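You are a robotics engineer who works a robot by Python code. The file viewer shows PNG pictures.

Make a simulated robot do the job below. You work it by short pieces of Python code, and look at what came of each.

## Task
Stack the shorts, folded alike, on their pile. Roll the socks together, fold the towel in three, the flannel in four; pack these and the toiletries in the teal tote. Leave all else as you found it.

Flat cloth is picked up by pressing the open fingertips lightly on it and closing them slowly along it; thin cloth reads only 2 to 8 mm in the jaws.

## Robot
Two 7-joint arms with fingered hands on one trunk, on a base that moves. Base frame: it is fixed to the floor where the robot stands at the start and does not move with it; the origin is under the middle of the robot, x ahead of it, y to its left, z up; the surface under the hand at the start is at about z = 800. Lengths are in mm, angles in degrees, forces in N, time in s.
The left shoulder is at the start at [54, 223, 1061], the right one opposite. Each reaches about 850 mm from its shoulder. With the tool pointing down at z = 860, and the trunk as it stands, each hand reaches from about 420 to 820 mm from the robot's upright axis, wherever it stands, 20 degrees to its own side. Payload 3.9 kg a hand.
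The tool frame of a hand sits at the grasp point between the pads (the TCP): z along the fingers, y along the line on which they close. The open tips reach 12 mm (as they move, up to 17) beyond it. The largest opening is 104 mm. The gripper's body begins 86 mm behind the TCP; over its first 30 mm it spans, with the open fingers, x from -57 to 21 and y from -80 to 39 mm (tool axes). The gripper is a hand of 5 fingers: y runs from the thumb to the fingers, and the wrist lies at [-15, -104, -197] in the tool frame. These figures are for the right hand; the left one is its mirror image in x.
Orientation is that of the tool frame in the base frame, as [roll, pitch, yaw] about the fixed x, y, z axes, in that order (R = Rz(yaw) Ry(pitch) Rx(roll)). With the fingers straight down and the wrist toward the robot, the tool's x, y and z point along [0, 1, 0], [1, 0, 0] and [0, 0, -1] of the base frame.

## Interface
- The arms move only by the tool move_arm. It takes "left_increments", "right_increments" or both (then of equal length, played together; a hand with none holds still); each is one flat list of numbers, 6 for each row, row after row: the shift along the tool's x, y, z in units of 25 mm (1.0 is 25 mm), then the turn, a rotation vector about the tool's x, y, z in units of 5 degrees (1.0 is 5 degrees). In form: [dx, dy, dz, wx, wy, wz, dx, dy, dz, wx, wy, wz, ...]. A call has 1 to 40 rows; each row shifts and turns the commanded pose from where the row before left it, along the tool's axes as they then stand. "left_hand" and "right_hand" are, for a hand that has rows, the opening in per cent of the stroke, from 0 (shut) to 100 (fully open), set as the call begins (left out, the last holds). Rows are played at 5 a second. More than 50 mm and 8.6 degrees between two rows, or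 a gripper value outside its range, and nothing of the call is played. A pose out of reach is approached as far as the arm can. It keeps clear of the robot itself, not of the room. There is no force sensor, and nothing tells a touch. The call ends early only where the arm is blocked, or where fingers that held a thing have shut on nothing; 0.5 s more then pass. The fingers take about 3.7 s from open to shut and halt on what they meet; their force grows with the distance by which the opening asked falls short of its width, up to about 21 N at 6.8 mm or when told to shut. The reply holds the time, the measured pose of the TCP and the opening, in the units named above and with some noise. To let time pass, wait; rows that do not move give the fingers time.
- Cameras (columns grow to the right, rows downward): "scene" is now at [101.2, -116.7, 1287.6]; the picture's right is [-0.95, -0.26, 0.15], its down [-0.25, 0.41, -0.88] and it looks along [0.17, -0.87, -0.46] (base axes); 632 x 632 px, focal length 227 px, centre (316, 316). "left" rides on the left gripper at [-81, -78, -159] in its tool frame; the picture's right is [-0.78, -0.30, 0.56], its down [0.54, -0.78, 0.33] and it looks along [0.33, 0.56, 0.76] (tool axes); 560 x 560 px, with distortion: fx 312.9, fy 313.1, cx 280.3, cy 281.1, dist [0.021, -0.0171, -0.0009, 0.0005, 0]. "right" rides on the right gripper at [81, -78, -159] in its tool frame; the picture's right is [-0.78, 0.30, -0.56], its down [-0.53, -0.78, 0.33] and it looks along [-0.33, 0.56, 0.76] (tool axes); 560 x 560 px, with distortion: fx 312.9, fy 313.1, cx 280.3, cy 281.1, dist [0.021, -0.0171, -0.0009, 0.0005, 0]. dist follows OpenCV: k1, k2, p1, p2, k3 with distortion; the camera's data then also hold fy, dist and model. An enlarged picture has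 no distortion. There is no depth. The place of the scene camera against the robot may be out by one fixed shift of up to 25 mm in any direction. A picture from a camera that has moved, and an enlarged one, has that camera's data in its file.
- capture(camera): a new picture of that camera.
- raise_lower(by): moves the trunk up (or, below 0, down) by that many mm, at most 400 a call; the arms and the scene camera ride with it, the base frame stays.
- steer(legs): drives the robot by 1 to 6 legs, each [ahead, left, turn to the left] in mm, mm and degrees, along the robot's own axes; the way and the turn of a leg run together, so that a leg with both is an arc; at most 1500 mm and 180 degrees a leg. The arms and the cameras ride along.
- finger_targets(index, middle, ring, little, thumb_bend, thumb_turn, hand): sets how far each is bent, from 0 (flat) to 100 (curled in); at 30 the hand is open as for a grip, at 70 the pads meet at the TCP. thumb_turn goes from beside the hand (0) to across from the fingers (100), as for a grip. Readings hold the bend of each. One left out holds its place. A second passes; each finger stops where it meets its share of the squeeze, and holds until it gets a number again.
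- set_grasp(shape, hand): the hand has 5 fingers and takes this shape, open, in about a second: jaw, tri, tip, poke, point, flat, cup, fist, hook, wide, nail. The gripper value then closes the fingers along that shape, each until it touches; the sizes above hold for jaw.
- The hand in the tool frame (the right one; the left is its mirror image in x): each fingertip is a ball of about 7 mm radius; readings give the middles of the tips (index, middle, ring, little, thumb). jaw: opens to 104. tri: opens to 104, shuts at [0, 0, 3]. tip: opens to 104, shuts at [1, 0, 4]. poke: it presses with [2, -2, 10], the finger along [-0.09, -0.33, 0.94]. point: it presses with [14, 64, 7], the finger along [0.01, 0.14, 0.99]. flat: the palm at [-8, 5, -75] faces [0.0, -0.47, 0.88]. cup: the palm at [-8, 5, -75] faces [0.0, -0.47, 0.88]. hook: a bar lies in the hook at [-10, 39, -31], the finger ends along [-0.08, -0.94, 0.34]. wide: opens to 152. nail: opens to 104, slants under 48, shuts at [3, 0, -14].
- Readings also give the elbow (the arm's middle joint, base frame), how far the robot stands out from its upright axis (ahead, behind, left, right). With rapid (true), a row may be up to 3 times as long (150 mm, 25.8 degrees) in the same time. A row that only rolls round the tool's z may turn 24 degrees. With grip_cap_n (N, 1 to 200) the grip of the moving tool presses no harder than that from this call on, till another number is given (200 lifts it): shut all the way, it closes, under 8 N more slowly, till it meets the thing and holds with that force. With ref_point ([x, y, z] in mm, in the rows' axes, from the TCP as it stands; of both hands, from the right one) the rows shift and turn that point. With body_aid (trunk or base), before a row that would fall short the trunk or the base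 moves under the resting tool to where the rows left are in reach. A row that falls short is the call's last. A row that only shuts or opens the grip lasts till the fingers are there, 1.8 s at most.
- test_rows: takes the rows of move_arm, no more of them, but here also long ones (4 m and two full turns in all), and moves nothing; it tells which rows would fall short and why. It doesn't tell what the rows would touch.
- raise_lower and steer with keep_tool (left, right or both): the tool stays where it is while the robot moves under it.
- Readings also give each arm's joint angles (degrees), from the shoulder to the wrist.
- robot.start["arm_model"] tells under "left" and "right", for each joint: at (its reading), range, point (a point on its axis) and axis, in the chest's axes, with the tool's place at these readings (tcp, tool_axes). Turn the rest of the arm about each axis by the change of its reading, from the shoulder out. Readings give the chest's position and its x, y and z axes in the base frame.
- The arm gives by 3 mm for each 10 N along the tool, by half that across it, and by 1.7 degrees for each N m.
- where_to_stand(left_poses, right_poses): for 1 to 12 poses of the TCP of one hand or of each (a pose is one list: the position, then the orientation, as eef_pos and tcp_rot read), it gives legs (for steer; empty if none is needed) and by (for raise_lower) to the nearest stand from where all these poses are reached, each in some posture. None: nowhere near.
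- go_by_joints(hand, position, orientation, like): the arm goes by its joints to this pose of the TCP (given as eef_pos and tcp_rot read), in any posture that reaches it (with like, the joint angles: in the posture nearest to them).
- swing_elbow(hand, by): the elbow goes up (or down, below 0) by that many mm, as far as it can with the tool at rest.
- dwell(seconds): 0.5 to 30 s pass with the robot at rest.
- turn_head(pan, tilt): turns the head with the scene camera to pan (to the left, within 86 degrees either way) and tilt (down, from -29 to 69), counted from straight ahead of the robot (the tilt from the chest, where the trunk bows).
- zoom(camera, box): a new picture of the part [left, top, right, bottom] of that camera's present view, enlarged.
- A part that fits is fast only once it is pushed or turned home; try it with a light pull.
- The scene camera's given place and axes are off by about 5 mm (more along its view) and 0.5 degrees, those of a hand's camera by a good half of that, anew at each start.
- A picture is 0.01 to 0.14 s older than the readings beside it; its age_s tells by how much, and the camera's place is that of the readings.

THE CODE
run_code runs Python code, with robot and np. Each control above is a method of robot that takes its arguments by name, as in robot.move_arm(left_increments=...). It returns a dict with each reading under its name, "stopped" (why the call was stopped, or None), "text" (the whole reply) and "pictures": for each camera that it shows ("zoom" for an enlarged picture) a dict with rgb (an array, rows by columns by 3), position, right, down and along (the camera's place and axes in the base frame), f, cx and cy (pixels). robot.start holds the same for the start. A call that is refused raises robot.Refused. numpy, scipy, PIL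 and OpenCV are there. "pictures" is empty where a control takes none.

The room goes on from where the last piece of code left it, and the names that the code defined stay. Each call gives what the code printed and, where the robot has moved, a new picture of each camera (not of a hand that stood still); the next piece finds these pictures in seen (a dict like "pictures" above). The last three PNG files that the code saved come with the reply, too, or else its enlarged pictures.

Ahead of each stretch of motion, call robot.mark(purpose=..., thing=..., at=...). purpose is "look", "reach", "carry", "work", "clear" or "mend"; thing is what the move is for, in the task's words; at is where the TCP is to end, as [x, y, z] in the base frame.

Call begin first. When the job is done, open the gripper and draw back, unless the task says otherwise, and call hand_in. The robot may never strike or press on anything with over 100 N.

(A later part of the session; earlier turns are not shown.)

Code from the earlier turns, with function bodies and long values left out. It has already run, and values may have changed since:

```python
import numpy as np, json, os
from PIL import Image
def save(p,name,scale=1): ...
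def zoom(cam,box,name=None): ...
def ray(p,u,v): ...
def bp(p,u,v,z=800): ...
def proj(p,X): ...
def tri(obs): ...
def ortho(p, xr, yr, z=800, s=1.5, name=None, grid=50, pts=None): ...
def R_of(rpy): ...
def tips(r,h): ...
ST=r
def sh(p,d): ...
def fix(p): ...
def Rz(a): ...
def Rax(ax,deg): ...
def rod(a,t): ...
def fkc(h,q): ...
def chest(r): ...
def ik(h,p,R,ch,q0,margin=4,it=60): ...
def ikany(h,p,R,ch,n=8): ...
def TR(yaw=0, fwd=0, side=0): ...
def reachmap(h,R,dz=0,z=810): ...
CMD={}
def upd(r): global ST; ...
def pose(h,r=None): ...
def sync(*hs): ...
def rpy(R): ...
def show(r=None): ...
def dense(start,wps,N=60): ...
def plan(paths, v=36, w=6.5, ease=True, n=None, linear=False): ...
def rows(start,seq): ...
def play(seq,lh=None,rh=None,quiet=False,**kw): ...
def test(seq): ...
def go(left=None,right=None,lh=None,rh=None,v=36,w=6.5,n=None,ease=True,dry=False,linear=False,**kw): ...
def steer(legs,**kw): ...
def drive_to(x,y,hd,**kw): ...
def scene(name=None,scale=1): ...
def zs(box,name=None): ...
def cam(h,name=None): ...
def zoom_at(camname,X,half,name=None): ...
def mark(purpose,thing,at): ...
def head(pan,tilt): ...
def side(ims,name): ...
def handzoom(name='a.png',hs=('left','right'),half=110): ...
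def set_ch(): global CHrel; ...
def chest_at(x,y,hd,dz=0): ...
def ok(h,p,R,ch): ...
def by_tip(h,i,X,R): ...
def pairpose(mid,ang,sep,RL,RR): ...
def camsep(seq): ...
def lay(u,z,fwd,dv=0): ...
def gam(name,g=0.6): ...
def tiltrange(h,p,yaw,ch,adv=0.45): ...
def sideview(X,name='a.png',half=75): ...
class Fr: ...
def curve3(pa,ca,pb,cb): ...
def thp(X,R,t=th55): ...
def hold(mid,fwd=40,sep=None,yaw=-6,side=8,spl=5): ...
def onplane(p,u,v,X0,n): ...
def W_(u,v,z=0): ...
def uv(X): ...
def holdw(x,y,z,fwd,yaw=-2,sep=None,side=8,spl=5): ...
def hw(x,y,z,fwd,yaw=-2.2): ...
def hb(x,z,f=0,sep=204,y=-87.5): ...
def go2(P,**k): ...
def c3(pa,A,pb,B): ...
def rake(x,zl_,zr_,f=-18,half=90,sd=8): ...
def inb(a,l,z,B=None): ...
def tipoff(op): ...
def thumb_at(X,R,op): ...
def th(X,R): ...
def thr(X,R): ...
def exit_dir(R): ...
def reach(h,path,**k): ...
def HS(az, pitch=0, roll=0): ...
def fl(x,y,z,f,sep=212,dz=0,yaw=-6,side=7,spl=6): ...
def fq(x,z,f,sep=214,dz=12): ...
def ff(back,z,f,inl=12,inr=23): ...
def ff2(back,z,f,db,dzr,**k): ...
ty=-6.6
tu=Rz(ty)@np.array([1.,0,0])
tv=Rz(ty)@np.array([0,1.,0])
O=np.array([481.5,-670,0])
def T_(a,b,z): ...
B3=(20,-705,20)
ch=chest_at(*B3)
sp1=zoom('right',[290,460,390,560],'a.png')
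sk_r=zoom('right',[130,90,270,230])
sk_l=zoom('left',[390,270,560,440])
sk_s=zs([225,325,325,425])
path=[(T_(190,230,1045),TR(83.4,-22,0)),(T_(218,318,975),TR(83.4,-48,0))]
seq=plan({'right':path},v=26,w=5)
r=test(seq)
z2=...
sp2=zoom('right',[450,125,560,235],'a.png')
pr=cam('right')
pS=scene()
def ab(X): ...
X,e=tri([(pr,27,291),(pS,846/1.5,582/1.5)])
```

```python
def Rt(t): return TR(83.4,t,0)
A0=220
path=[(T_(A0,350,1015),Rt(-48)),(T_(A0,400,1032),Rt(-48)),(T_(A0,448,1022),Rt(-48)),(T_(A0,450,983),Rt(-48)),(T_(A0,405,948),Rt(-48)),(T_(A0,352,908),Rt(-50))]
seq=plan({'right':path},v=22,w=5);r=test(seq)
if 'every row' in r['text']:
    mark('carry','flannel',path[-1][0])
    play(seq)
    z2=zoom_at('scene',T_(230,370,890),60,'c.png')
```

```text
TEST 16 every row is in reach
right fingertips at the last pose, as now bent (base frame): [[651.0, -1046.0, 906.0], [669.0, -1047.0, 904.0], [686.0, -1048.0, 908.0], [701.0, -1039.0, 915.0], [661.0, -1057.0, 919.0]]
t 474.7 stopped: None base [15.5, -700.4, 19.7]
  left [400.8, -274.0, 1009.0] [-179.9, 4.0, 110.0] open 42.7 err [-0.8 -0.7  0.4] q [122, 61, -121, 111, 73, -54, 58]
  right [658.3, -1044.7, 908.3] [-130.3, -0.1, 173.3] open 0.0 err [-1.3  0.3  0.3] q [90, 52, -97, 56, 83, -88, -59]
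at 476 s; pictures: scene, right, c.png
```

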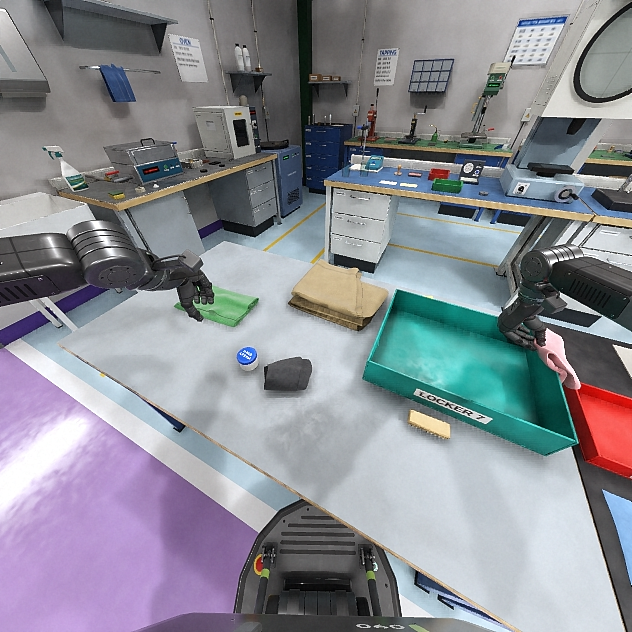

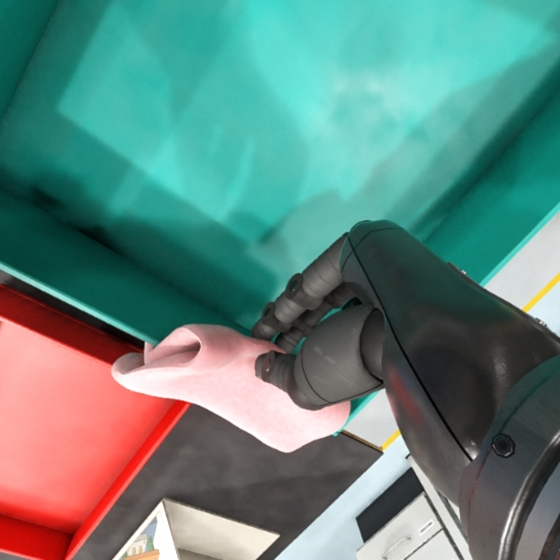

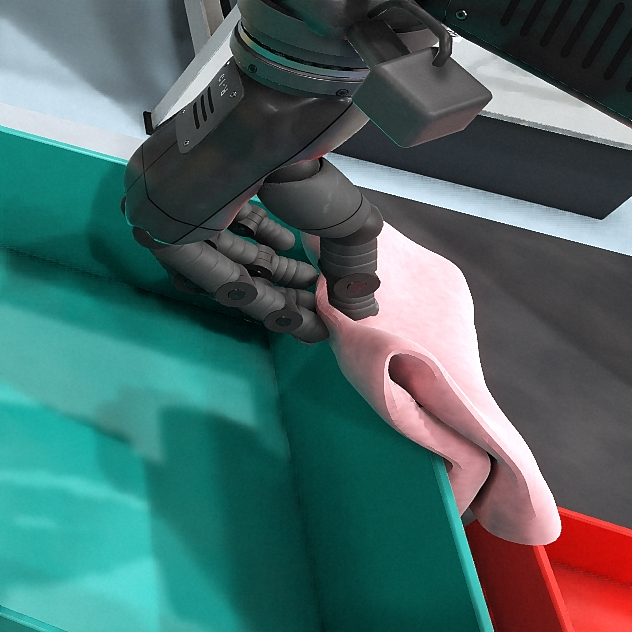

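```python
path=[(T_(A0,305,888),Rt(-52)),(T_(A0,272,868),Rt(-54)),(T_(A0,250,846),Rt(-55))]
seq=plan({'right':path},v=14,w=5);r=test(seq)
if 'every row' in r['text']:
    mark('carry','flannel',path[-1][0])
    play(seq)
    z2=zoom_at('scene',T_(230,320,830),50,'c.png');zr=zoom('right',[90,230,390,530],'b.png')
```

```text
TEST 11 every row is in reach
right fingertips at the last pose, as now bent (base frame): [[663.0, -944.0, 845.0], [681.0, -946.0, 843.0], [698.0, -947.0, 846.0], [713.0, -937.0, 852.0], [673.0, -955.0, 858.0]]
t 478.3 stopped: None base [15.5, -700.4, 19.7]
  left [400.6, -273.5, 1008.9] [-179.9, 4.1, 110.0] open 42.7 err [-1.  -0.2  0.3] q [122, 61, -121, 111, 73, -55, 59]
  right [670.0, -942.5, 846.4] [-125.0, 0.3, 173.6] open 0.0 err [-1.3  1.1  0.4] q [83, 35, -98, 45, 79, -86, -51]
at 478 s; pictures: scene, right, c.png, b.png
```

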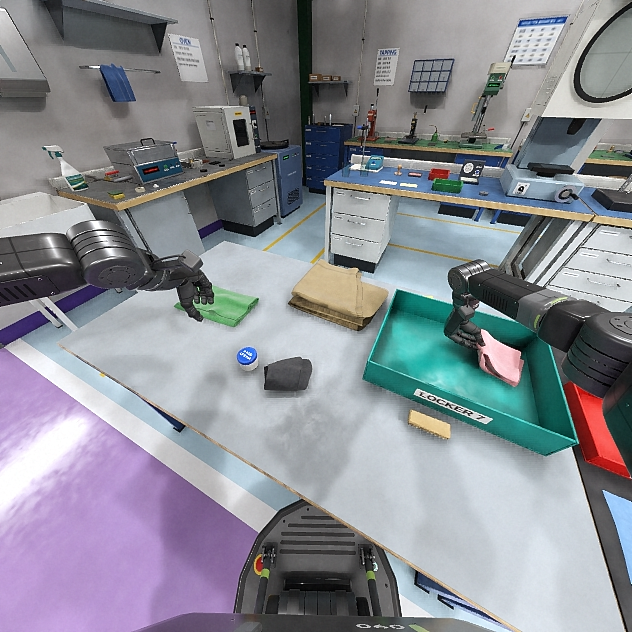

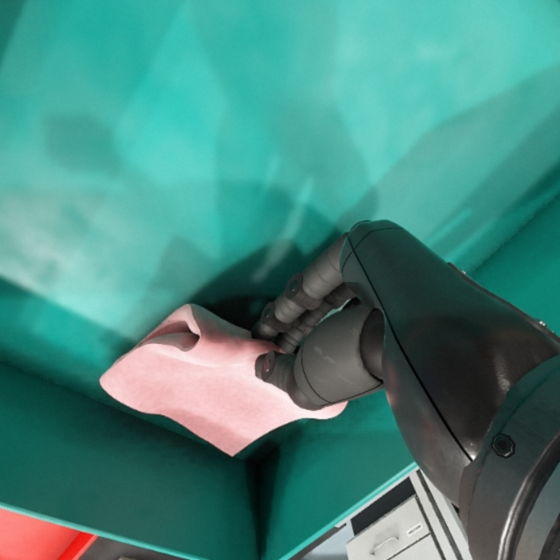

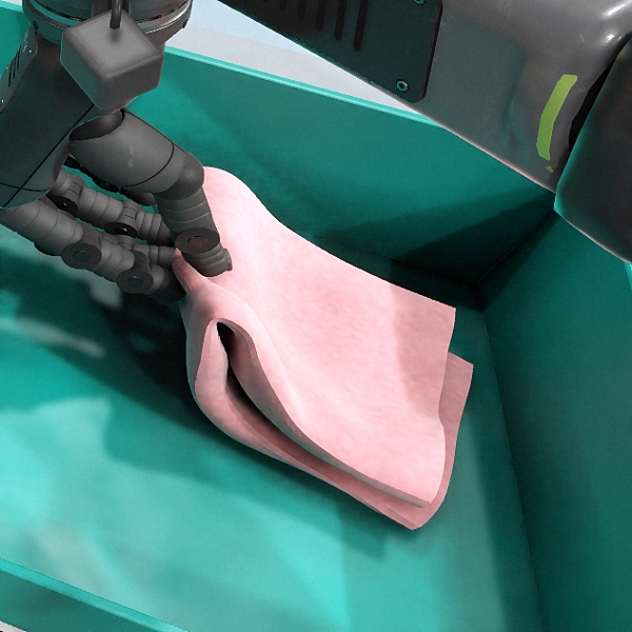

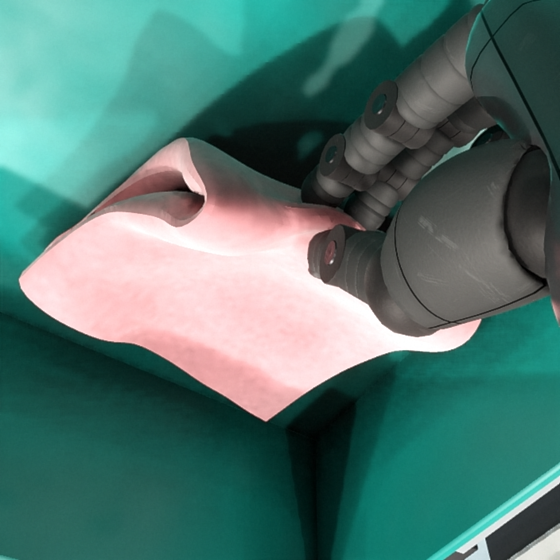

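```python
mark('carry','flannel',T_(A0,245,836))
go(right=[(T_(A0,245,836),Rt(-55))],n=2)
mark('clear','flannel',T_(A0,170,930))
go(right=[(T_(A0,244,836),Rt(-55))],rh=30,n=5)
go(right=[(T_(A0,212,842),Rt(-52)),(T_(A0,185,880),Rt(-35)),(T_(215,160,975),TR(55,0,0))],v=22,w=7)
z2=zoom_at('scene',T_(230,320,830),45,'c.png')
```

```text
t 479.9 stopped: None base [15.5, -700.4, 19.7]
  left [400.7, -273.4, 1008.8] [-179.9, 4.1, 110.0] open 42.7 err [-0.9 -0.1  0.2] q [122, 61, -121, 111, 73, -55, 59]
  right [670.8, -938.1, 836.6] [-125.0, 0.2, 173.5] open 0.0 err [-1.1  0.6  0.6] q [82, 33, -97, 42, 79, -85, -52]
t 482.0 stopped: None base [15.5, -700.4, 19.7]
  left [400.5, -273.4, 1009.0] [-179.9, 4.1, 110.0] open 42.7 err [-1.1 -0.1  0.4] q [122, 61, -121, 111, 73, -55, 58]
  right [670.7, -937.8, 838.3] [-125.0, 0.4, 173.5] open 32.5 err [-1.3 -0.1  2.3] q [83, 33, -100, 43, 81, -84, -51]
t 484.9 stopped: None base [15.5, -700.4, 19.7]
  left [401.0, -273.9, 1008.8] [-179.8, 4.0, 110.0] open 42.7 err [-0.6 -0.6  0.2] q [122, 61, -121, 111, 73, -55, 58]
  right [675.2, -853.5, 975.5] [-180.0, -0.1, 145.1] open 32.2 err [-1.5  0.2  0.5] q [84, 61, -77, 78, 99, -60, -23]
at 485 s; pictures: scene, right, c.png
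```

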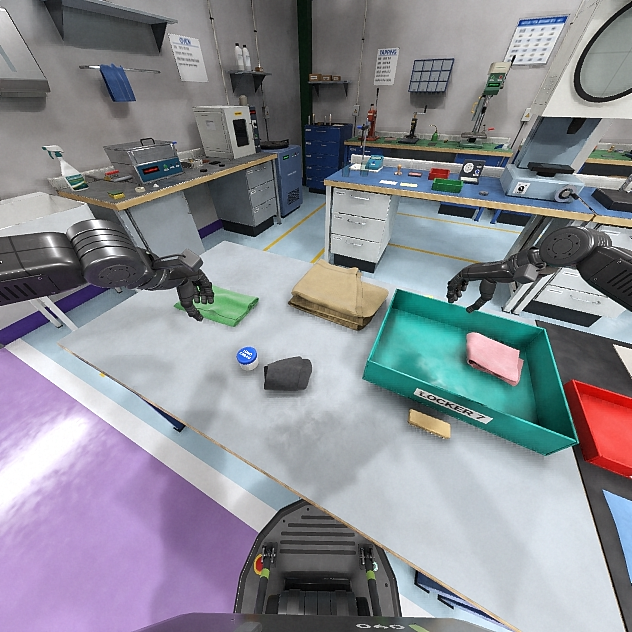

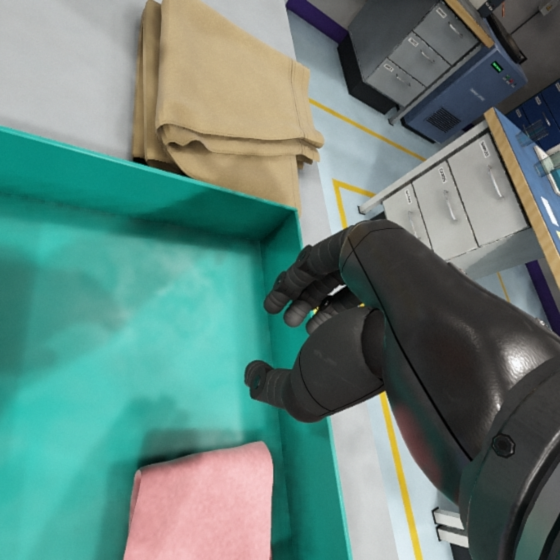

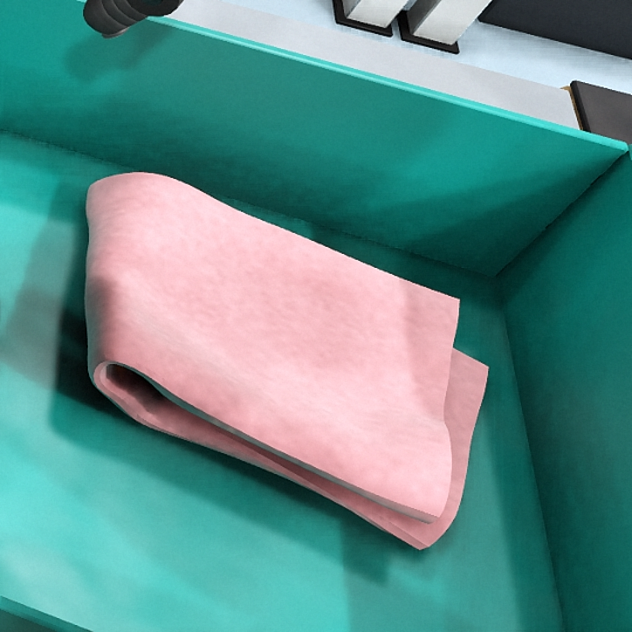

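```python
pr=cam('right')
for zf in (806,812):
    print('floor',zf,'bottom corners',ab(bp(z2,488,367,zf+8)),ab(bp(z2,424,549,zf+5)),'top corners',ab(bp(z2,459,299,zf+18)),ab(bp(z2,436,519,zf+25)),'fold',ab(bp(z2,88,365,zf+18)),ab(bp(z2,87,200,zf+22)))
print('floor corner',tri([(pr,262,243),(scene(),398,313)]))
print(ab(tri([(pr,135,472),(z2,100,362)])[0]),ab(tri([(pr,265,445),(z2,95,185)])[0]))
# soap
for nm,a,b in [('far-left top',(346,197),(495,131)),('S',(263,505),(262,395)),('left rear',(314,178),(410,90))]:
    print(nm,tri([(sp1,*a),(sp2,*b)]))
for t in [(495,131),(305,500),(140,455),(400,100),(290,509),(92,454)]: print(t,bp(sp2,*t,828),bp(sp2,*t,822))
```

```text
floor 806 bottom corners [251. 389. 814.] [147. 358. 811.] top corners [274. 376. 824.] [145. 351. 831.] fold [170. 239. 824.] [261. 235. 828.]
floor 812 bottom corners [244. 385. 820.] [142. 354. 817.] top corners [267. 372. 830.] [139. 347. 837.] fold [164. 236. 830.] [254. 233. 834.]
floor corner (array([ 771.9, -722.3,  825.8]), array([14., 14.]))
[163. 238. 834.] [300. 246. 805.]
far-left top (array([ 866.7, -752.7,  828.3]), array([0.5, 0.5]))
S (array([ 860.2, -818.9,  829.4]), array([0.8, 0.8]))
left rear (array([ 849.3, -754.7,  827.7]), array([5., 5.]))
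(495, 131) [ 866.3 -752.8  828. ] [ 871.7 -749.3  822. ]
(305, 500) [ 887.4 -829.5  828. ] [ 893.1 -827.4  822. ]
(140, 455) [ 844.3 -843.   828. ] [ 849.2 -841.2  822. ]
(400, 100) [ 842.4 -760.7  828. ] [ 847.3 -757.3  822. ]
(290, 509) [ 885.6 -832.8  828. ] [ 891.3 -830.8  822. ]
(92, 454) [ 834.1 -848.7  828. ] [ 838.9 -847.   822. ]
at 485 s; pictures: none, as the robot has not moved
```

```python
SP=np.array([850.4,-798.3,0]);sy=15.2
su=Rz(sy)@np.array([1.,0,0]);sv=Rz(sy)@np.array([0,1.,0])
G=SP+4*su-8*sv+[0,0,819]
for t in (-6,0,8):
    R=TR(sy,t,0)
    w=robot.where_to_stand(right_poses=[list(map(float,G))+list(map(float,rpy(R))),list(map(float,G+[0,0,110]))+list(map(float,rpy(R)))])
    print(t,w['text'] if isinstance(w,dict) else w)
    print(robot.test_rows(right_increments=rows(CMD['right'],[(G+[-60,0,130],R),(G+[0,0,110],R),(G,R)]))['text'][:400])
set_ch()
for B in [(15,-700,20),(15,-700,30),(15,-700,40),(15,-700,50),(45,-700,20),(45,-680,30),(45,-660,35),(45,-640,40),(50,-600,40)]:
    ch=chest_at(*B);print(B,[ok('right',G,TR(sy,t,0),ch) for t in (-10,-5,0,5)],'socks',ok('right',np.array([410,-460,820.]),TR(27,0,0),ch),'jar',ok('right',np.array([413,-342,830.]),TR(40,0,0),ch))
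```

```text
-6 legs: [[75.0, 0.0, 0.0], [0.0, 0.0, 30.0]]
by: 0.0
right hand would fall short: row 2, 3 (row 2: the arm is stretched; short by 40.0 mm and 0.0 degrees; the last pose is in reach with the trunk moved by -250.0 mm; with body_aid the robot looks for a place from which the rows are in reach)
right fingertips at the last pose, as now bent (base frame): [[875.0, -792.0, 814.0], [880.0, -808.0, 814.0], [885.0, -825.0, 818.0], [891.0, -837.0, 830.0], [83
0 legs: [[75.0, 0.0, 0.0], [0.0, 0.0, 30.0]]
by: 0.0
right hand would fall short: row 2, 3 (row 2: the arm is stretched; short by 18.0 mm and 0.0 degrees; the last pose is in reach with the trunk moved by -200.0 mm; with body_aid the robot looks for a place from which the rows are in reach)
right fingertips at the last pose, as now bent (base frame): [[876.0, -792.0, 816.0], [880.0, -808.0, 816.0], [885.0, -825.0, 820.0], [890.0, -838.0, 833.0], [83
8 legs: [[75.0, -75.0, 0.0], [0.0, 0.0, 15.0]]
by: 0.0
right hand would fall short: row 3 (row 3: the arm is stretched; short by 54.0 mm and 0.0 degrees; the last pose is in reach with the trunk moved by -150.0 mm; with body_aid the robot looks for a place from which the rows are in reach)
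right fingertips at the last pose, as now bent (base frame): [[876.0, -792.0, 819.0], [881.0, -808.0, 819.0], [884.0, -825.0, 823.0], [888.0, -838.0, 836.0], [833.0
(15, -700, 20) [False, False, False, False] socks True jar True
(15, -700, 30) [False, False, False, True] socks True jar True
(15, -700, 40) [False, True, True, True] socks True jar True
(15, -700, 50) [True, True, True, True] socks True jar True
(45, -700, 20) [False, False, False, True] socks True jar True
(45, -680, 30) [False, True, True, True] socks True jar True
(45, -660, 35) [True, True, True, True] socks True jar True
(45, -640, 40) [True, True, True, True] socks True jar True
(50, -600, 40) [True, True, True, True] socks True jar True
at 485 s; pictures: scene
```

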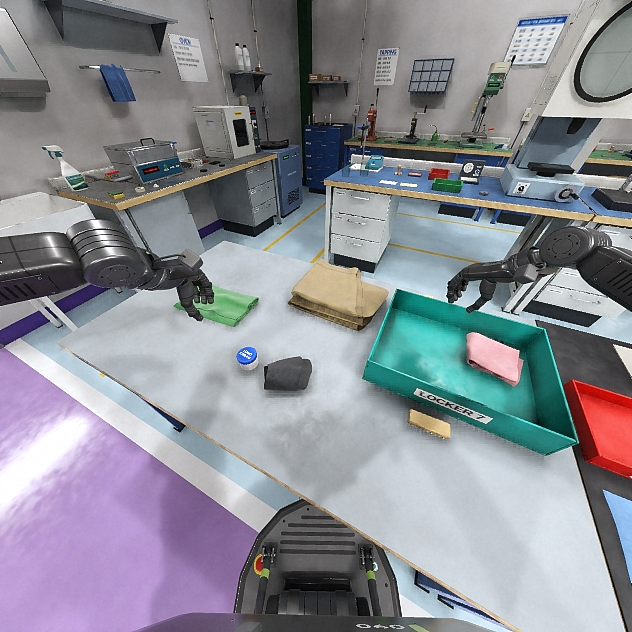

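```python
mark('reach','soap',G+[0,0,115])
drive_to(42,-680,42,keep_tool='right');sync()
RS=TR(sy,-5,0)
path=[(G+[-25,-5,125],TR(sy+8,-2,0)),(G+[0,0,105],RS)]
seq=plan({'right':path},v=30,w=7);r=test(seq)
print(reach('right',path+[(G,RS)]))
if 'every row' in r['text']:
    play(seq,rh=70)
    sp3=zoom_at('right',SP+[0,0,825],90,'a.png')
```

```text
t 488.8 stopped: None base [40.8, -681.6, 42.9]
  left [229.4, -138.8, 1009.9] [-179.9, 4.0, 132.9] open 42.7 err [0. 0. 0.] q [122, 61, -121, 111, 73, -54, 58]
  right [676.2, -847.4, 975.4] [179.7, -0.2, 145.9] open 32.2 err [0. 0. 0.] q [81, 106, -82, 100, 106, -52, -23]
TEST 9 every row is in reach
right fingertips at the last pose, as now bent (base frame): [[877.0, -792.0, 918.0], [881.0, -808.0, 918.0], [886.0, -824.0, 922.0], [893.0, -837.0, 935.0], [834.0, -808.0, 923.0]]
(10, 'every row is in reach')
t 491.7 stopped: None base [40.7, -681.6, 42.9]
  left [230.5, -138.0, 1009.2] [-179.9, 4.0, 132.9] open 42.7 err [ 1.1  0.8 -0.7] q [122, 61, -121, 111, 73, -55, 58]
  right [856.8, -803.3, 924.3] [-174.9, 0.2, 105.3] open 71.4 err [0.4 1.7 0.3] q [78, 72, -77, 59, 77, -57, 18]
at 492 s; pictures: scene, right, left, a.png
```

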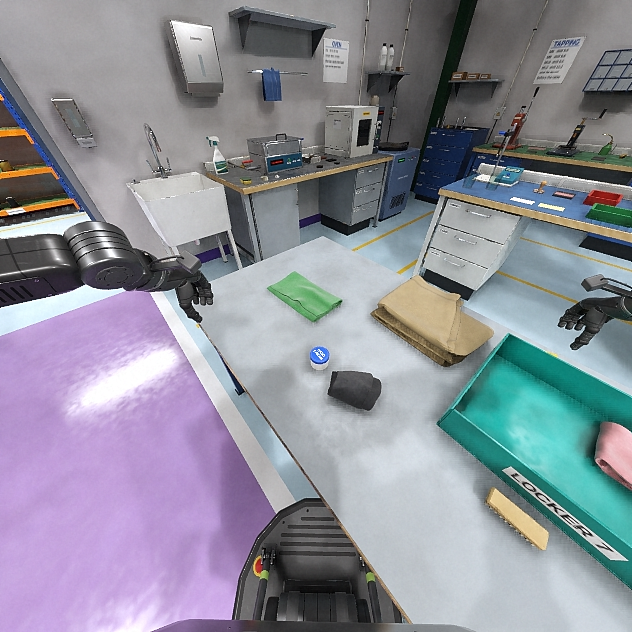

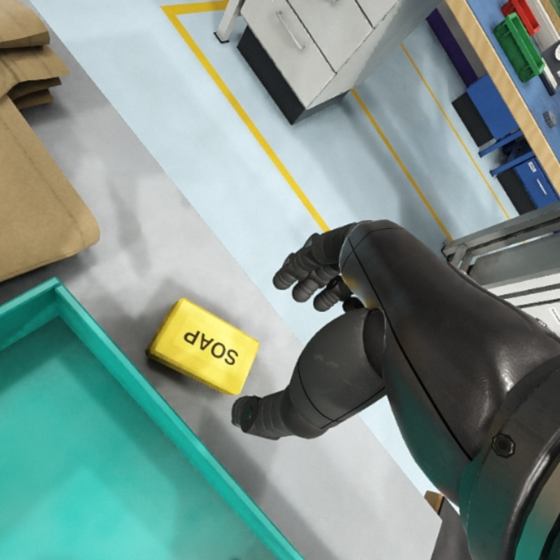

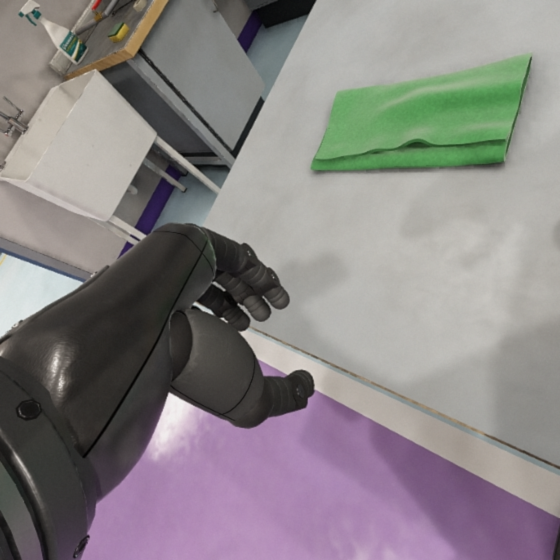

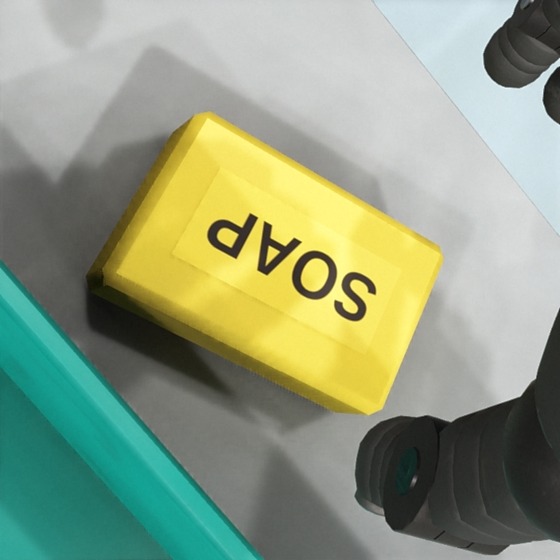

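```python
pr=cam('right')
Cs=np.array([bp(sp3,*t,828) for t in [(208,118),(440,253),(381,406),(104,279)]]);print(Cs,Cs.mean(0),np.linalg.norm(Cs-np.roll(Cs,1,0),axis=1))
d=(Cs[1]-Cs[0])+(Cs[2]-Cs[3]);print('yaw',np.degrees(np.arctan2(d[1],d[0]))+90)
print('S',tri([(sp3,352,297),(sp2,262,390)]))
rim=[bp(pr,*t,888) for t in [(60,279),(150,384),(303,558)]];print(rim,[ab(x) for x in rim])
print(tips(ST,'right').round())
# thumb outline in the tool frame, from the side view of the scene camera
z2=zs([545,270,632,357],'c.png')
```

```text
[[ 867.8 -752.5  828. ]
 [ 889.1 -828.7  828. ]
 [ 844.8 -842.4  828. ]
 [ 820.2 -763.7  828. ]] [ 855.5 -796.8  828. ] [49.  79.1 46.4 82.4]
yaw 16.502664589089363
S (array([ 861.8, -816.9,  825.3]), array([0.1, 0.1]))
[array([ 805.4, -696.2,  888. ]), array([ 796.6, -771.7,  888. ]), array([ 781.3, -921.7,  888. ])] [array([325., -11., 888.]), array([325.,  65., 888.]), array([327., 216., 888.])]
[[ 896. -786.  916.]
 [ 901. -802.  917.]
 [ 906. -819.  921.]
 [ 913. -833.  934.]
 [ 814. -814.  925.]]
at 492 s; pictures: c.png
```

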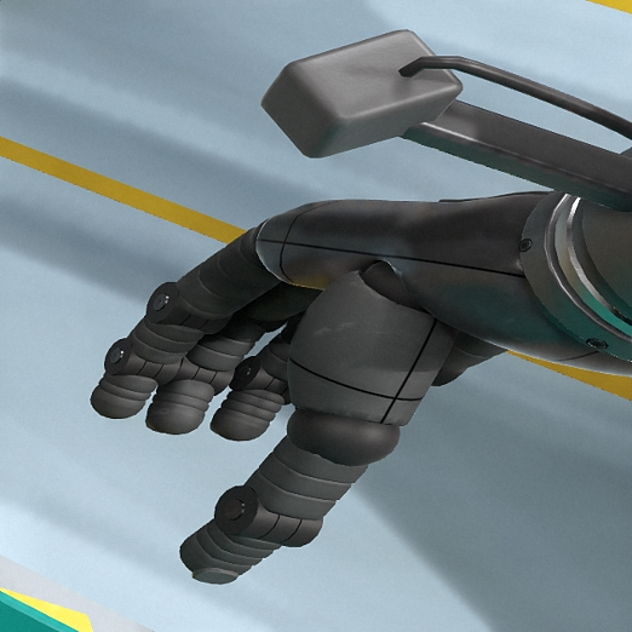

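```python
sy=16.5;su=Rz(sy)@np.array([1.,0,0]);sv=Rz(sy)@np.array([0,1.,0]);SP=np.array([856.5,-797.5,0])
G=SP+3*su-4*sv+[0,0,817.5];RS=TR(sy,-4,0)
path=[(G+[0,0,60],RS),(G,RS)]
seq=plan({'right':path},v=20,w=7);r=test(seq)
if 'every row' in r['text']:
    mark('reach','soap',G)
    play(seq,rh=66)
    print(tips(ST,'right').round())
    go(right=[(G-2*su,RS)],rh=0,n=3)
    zr=zoom_at('right',G,110,'a.png')
```

```text
TEST 7 every row is in reach
right fingertips at the last pose, as now bent (base frame): [[900.0, -781.0, 810.0], [905.0, -797.0, 810.0], [911.0, -813.0, 814.0], [917.0, -827.0, 827.0], [819.0, -812.0, 818.0]]
t 493.4 stopped: None base [40.7, -681.6, 42.9]
  left [230.6, -137.9, 1009.2] [-179.9, 4.0, 132.9] open 42.7 err [ 1.2  0.9 -0.7] q [122, 61, -121, 111, 73, -54, 58]
  right [861.1, -798.7, 817.9] [-175.9, 0.1, 106.3] open 67.5 err [0.6 1.8 0.4] q [67, 66, -80, 50, 82, -41, 15]
[[ 898. -781.  811.]
 [ 903. -798.  811.]
 [ 909. -814.  815.]
 [ 915. -827.  828.]
 [ 821. -811.  818.]]
t 495.5 stopped: None base [40.7, -681.6, 42.9]
  left [230.4, -137.9, 1009.2] [-179.9, 4.0, 132.9] open 42.7 err [ 1.   0.9 -0.7] q [122, 61, -121, 111, 73, -54, 58]
  right [859.5, -799.4, 817.9] [-175.9, 0.1, 106.3] open 40.9 err [0.9 1.7 0.4] q [67, 66, -80, 51, 82, -41, 15]
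at 496 s; pictures: scene, right, a.png
```

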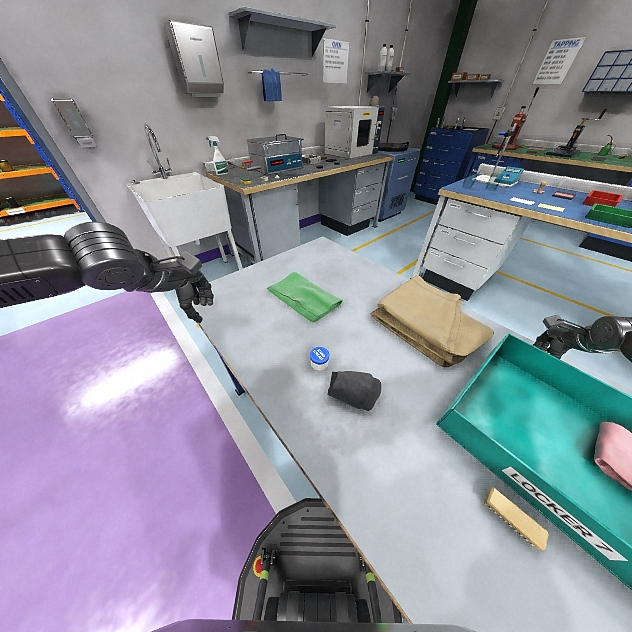

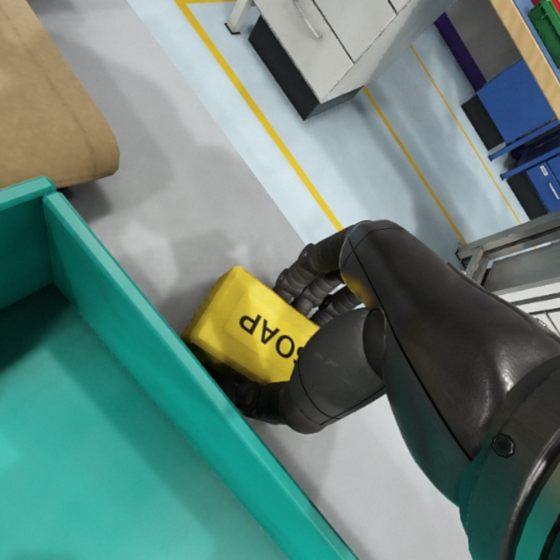

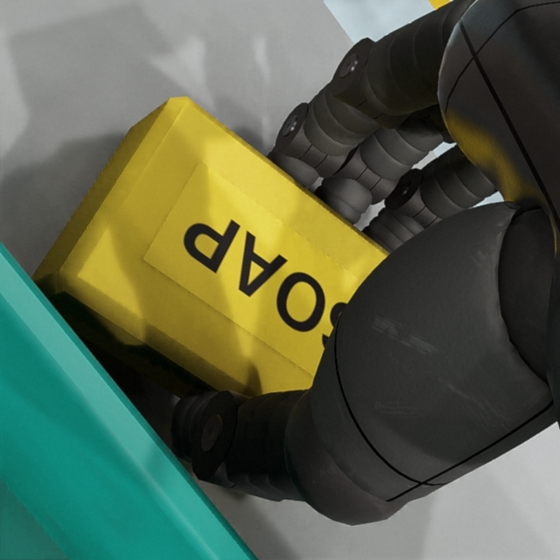

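```python
print(ST['right_fingertips'],ST['right_bend'],tips(ST,'right').round())
print([bp(zr,*t,826).round() for t in [(190,100),(55,280)]], bp(zr,385,255,826).round(),bp(zr,250,392,826).round())
# socks and jar
zj=zs([290,325,400,435],'a.png')
```

```text
[[4.9, 26.5, 4.6], [-10.8, 25.6, 4.5], [-28.2, 23.7, 0.1], [-42.1, 22.2, -11.5], [1.4, -35.9, 2.8]] [56.0, 56.0, 58.0, 61.0, 53.0, 99.0] [[ 883. -787.  811.]
 [ 887. -803.  812.]
 [ 890. -820.  816.]
 [ 893. -833.  828.]
 [ 825. -808.  818.]]
[array([ 871., -753.,  826.]), array([ 820., -760.,  826.])] [ 883. -815.  826.] [ 833. -807.  826.]
at 496 s; pictures: a.png
```

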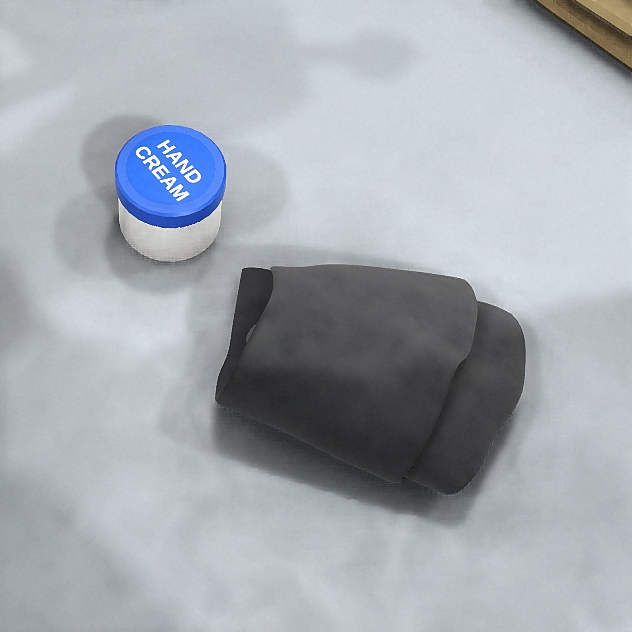

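```python
RP=TR(ty,-4,0)
Q=T_(203,166,0)
path=[(G+[2,0,55],RS),(G+[-8,-2,108],RS),(T_(290,150,930),TR(5,-4,0)),(Q+[0,0,900],RP),(Q+[0,0,828],RP)]
seq=plan({'right':path},v=26,w=7);r=test(seq)
if 'every row' in r['text']:
    mark('carry','soap',Q+[0,0,822])
    play(seq)
    go(right=[(Q+[0,0,821.5],RP)],n=2)
    zr=zoom_at('right',Q+[0,0,815],120,'a.png');z2=zoom_at('scene',Q+[0,0,815],45,'c.png')
```

```text
TEST 17 every row is in reach
right fingertips at the last pose, as now bent (base frame): [[690.0, -855.0, 822.0], [688.0, -870.0, 823.0], [685.0, -887.0, 827.0], [682.0, -902.0, 839.0], [629.0, -851.0, 828.0]]
t 500.2 stopped: None base [40.7, -681.6, 42.9]
  left [229.9, -138.5, 1009.5] [-179.9, 4.0, 132.9] open 42.7 err [ 0.5  0.3 -0.4] q [122, 61, -121, 111, 73, -55, 58]
  right [664.4, -856.1, 828.3] [-176.0, 0.2, 83.6] open 40.2 err [0.3 2.1 0.3] q [68, 96, -95, 111, 43, -55, 87]
t 500.9 stopped: None base [40.7, -681.6, 42.9]
  left [229.9, -138.5, 1009.6] [-179.9, 4.0, 132.9] open 42.7 err [ 0.5  0.3 -0.3] q [122, 61, -121, 111, 73, -55, 58]
  right [665.2, -856.6, 823.0] [-176.1, 0.1, 83.6] open 39.5 err [1.1 1.6 1.5] q [68, 96, -95, 111, 43, -54, 87]
at 501 s; pictures: scene, right, a.png, c.png
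```

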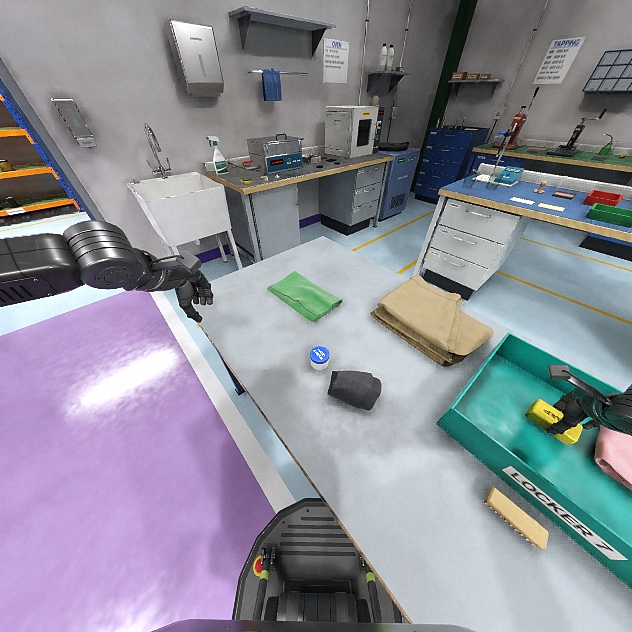

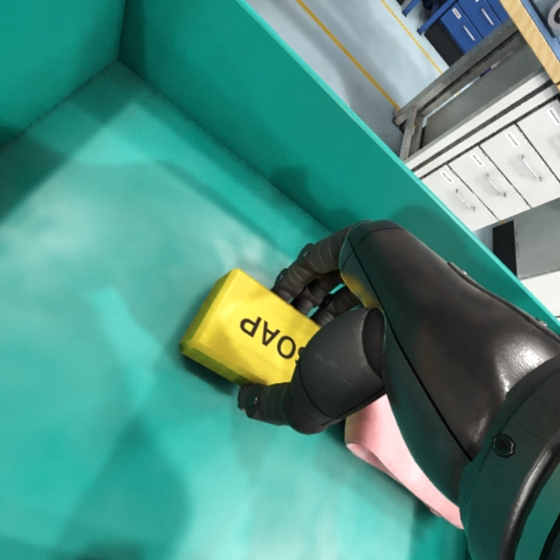

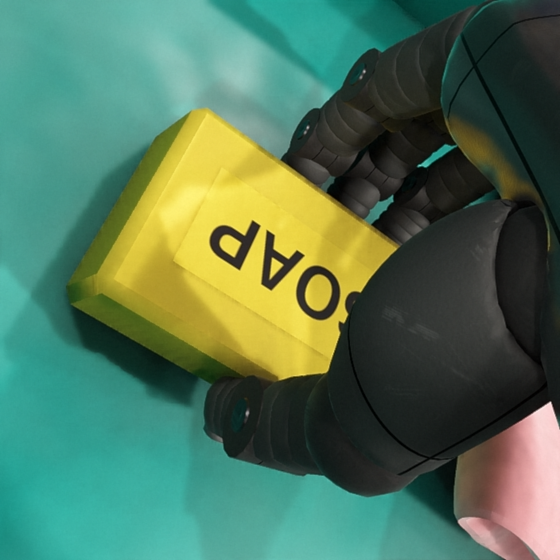

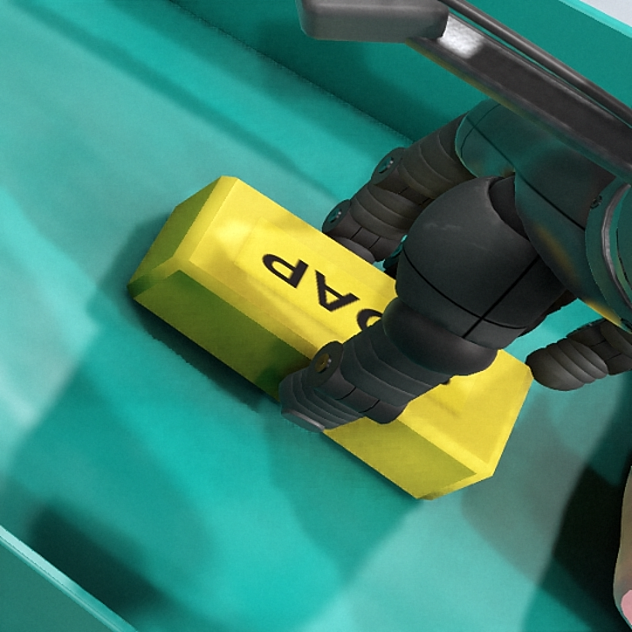

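```python
side([Image.fromarray(q['rgb'].astype(np.uint8)).point(lambda v:int(255*(v/255)**0.6)) for q in (sk_r,sk_l)],'a.png')
I=ortho([zj],(330,500),(-560,-290),828,3.2,None,grid=25);I.point(lambda v:int(255*(v/255)**0.65)).save('b.png')
print('jar lid',tri([(zj,170,170),(sk_r,415,143)]))
side([Image.fromarray(q['rgb'].astype(np.uint8)).point(lambda v:int(255*(v/255)**0.6)) for q in (sk_s,zj)],'c.png')
```

```text
jar lid (array([ 411. , -352.1,  847.4]), array([4.3, 4.3]))
at 501 s; pictures: a.png, b.png, c.png
```

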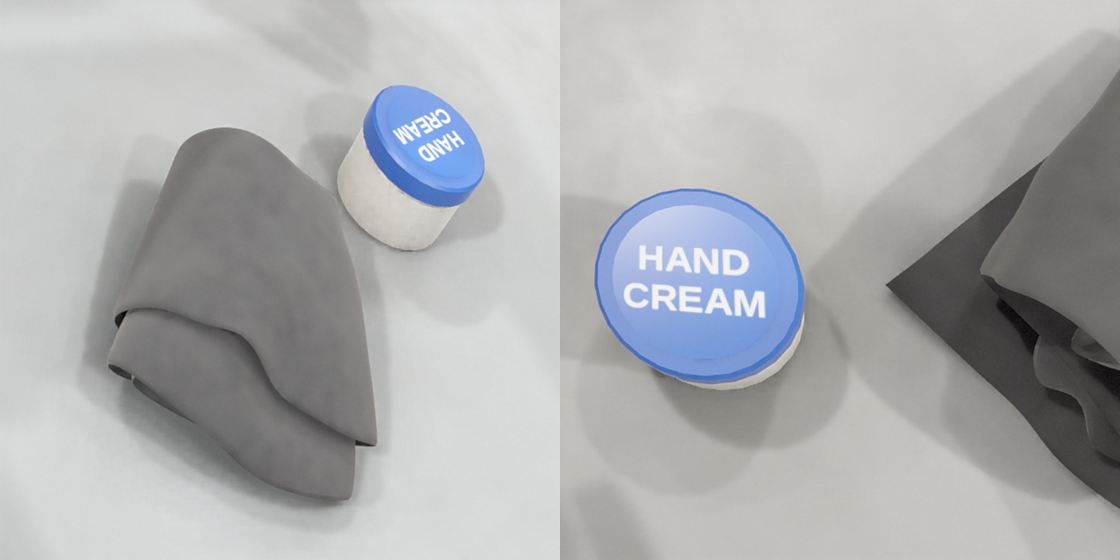

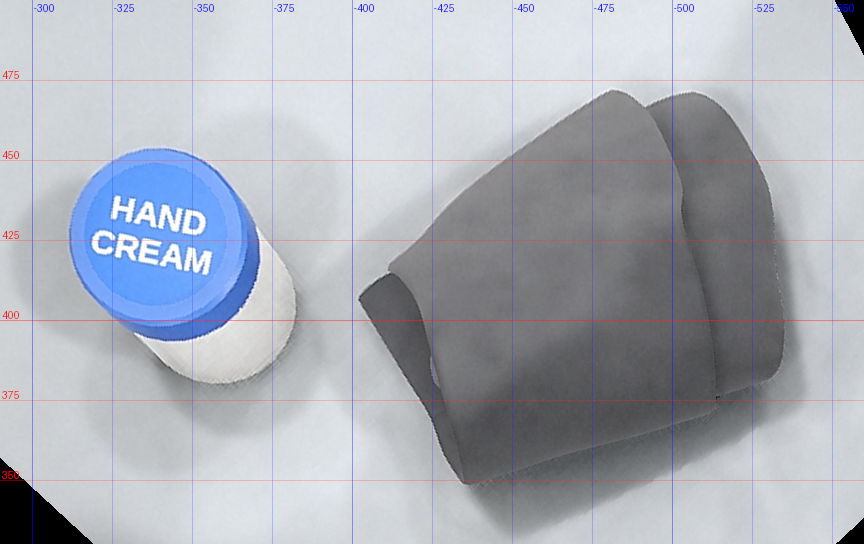

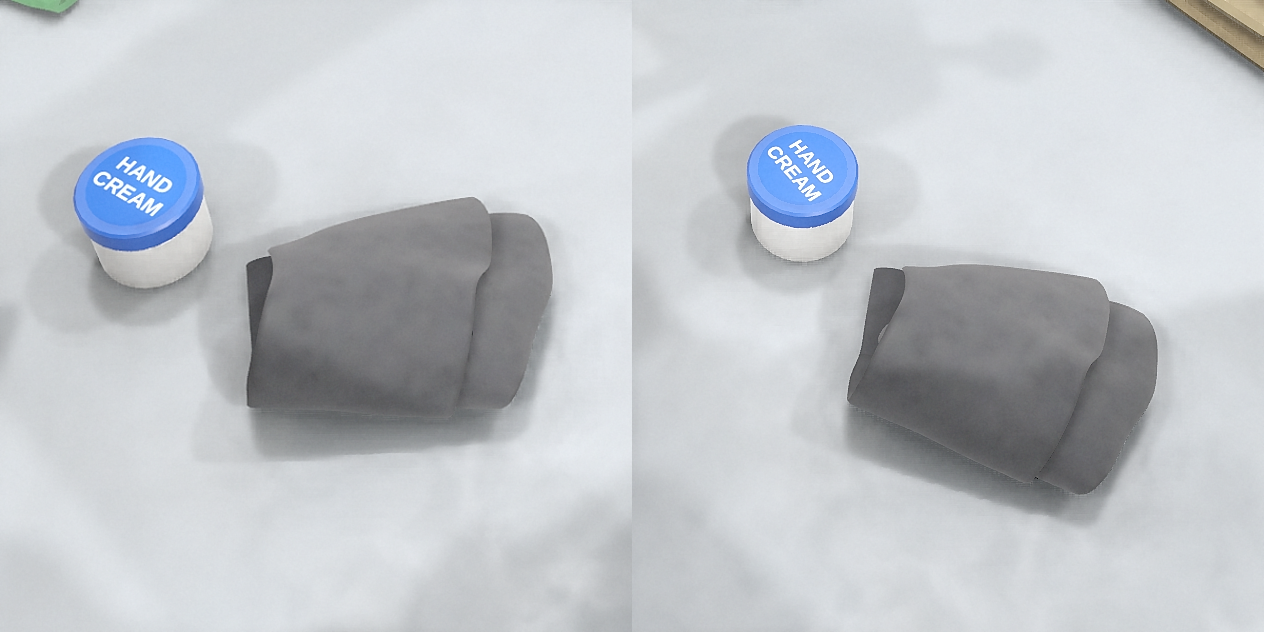

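```python
mark('clear','soap',Q+[0,0,930])
go(right=[(Q+[0,0,823],RP)],rh=60,n=3)
SK=np.array([404,-468,0.]);RK=TR(22,0,0)
path=[(Q+[0,0,880],RP),(Q+[-25,45,945],TR(0,-2,0)),(np.array([470,-590,950.]),TR(16,0,0)),(SK+[0,0,895],RK)]
seq=plan({'right':path},v=36,w=7);r=test(seq)
print(reach('right',path+[(SK+[0,0,813],RK)]))
if 'every row' in r['text']:
    play({'right':seq['right'][:4]},quiet=True)
    mark('reach','socks',SK+[0,0,813])
    play({'right':seq['right'][4:]},rh=100)
    zr=zoom_at('right',SK+[0,0,830],120);Image.fromarray(zr['rgb'].astype(np.uint8)).point(lambda v:int(255*(v/255)**0.6)).save('a.png')
    print(tips(ST,'right').round())
```

```text
t 502.8 stopped: None base [40.7, -681.6, 42.9]
  left [229.7, -138.5, 1009.6] [-179.9, 4.0, 132.9] open 42.7 err [ 0.3  0.3 -0.3] q [122, 61, -121, 111, 73, -55, 58]
  right [665.0, -856.6, 823.8] [-176.1, 0.2, 83.6] open 63.7 err [0.9 1.6 0.8] q [68, 96, -95, 111, 43, -54, 87]
TEST 18 every row is in reach
right fingertips at the last pose, as now bent (base frame): [[438.0, -447.0, 891.0], [444.0, -463.0, 891.0], [450.0, -478.0, 895.0], [458.0, -491.0, 907.0], [368.0, -481.0, 892.0]]
(19, 'every row is in reach')
t 508.9 stopped: None base [40.7, -681.6, 42.9]
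  left [229.3, -136.4, 1008.5] [-179.8, 4.1, 132.9] open 42.7 err [-0.1  2.4 -1.4] q [122, 61, -121, 111, 73, -55, 58]
  right [405.0, -466.4, 895.0] [179.9, 0.1, 112.1] open 98.7 err [1.  1.6 0. ] q [76, 30, -89, 123, 39, -106, 108]
[[ 457. -439.  892.]
 [ 463. -454.  891.]
 [ 471. -470.  895.]
 [ 471. -485.  914.]
 [ 350. -489.  893.]]
at 509 s; pictures: scene, right, a.png
```

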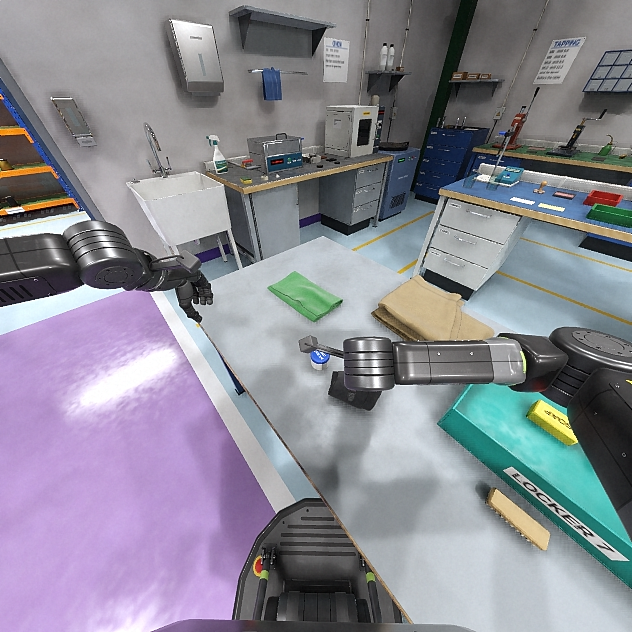

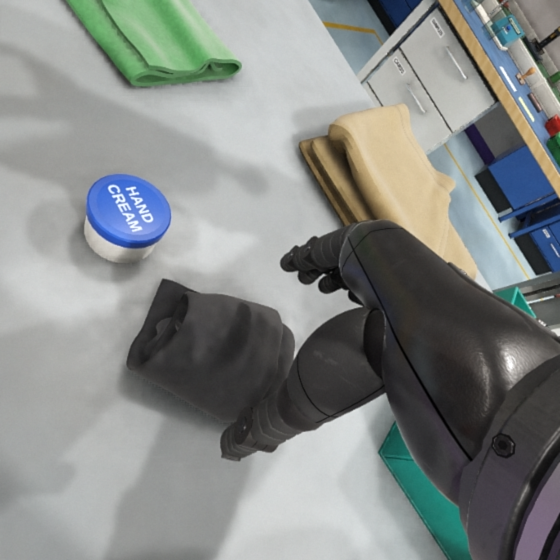

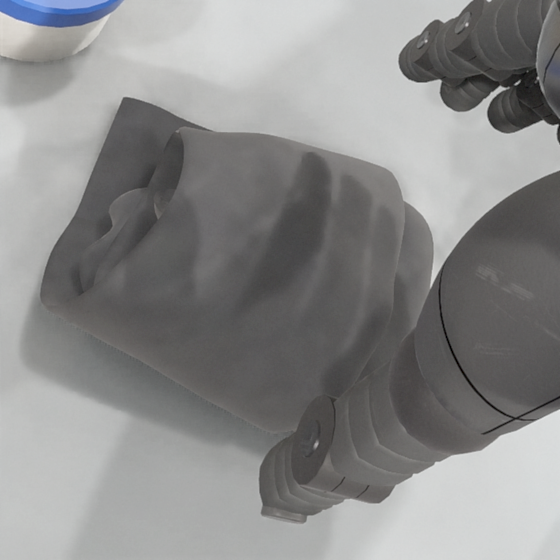

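```python
pr=cam('right');T=tips(ST,'right')
I=ortho([pr],(320,500),(-560,-290),828,3.2,None,grid=25,pts=T);I.point(lambda v:int(255*(v/255)**0.65)).save('b.png')
zjr=zoom('right',[70,160,190,280],'a.png')
print('tail corner',bp(zr,124,97,803),bp(zr,205,128,803))
print(tri([(zr,397,180),(zj,470,283)]),tri([(zr,42,297),(zj,216,400)]))
```

```text
tail corner [ 414.3 -386.5  803. ] [ 431.3 -412.2  803. ]
(array([ 487.8, -478.8,  802.3]), array([0.6, 0.6])) (array([ 355.7, -426.1,  804.3]), array([3.4, 3.4]))
at 509 s; pictures: b.png, a.png
```

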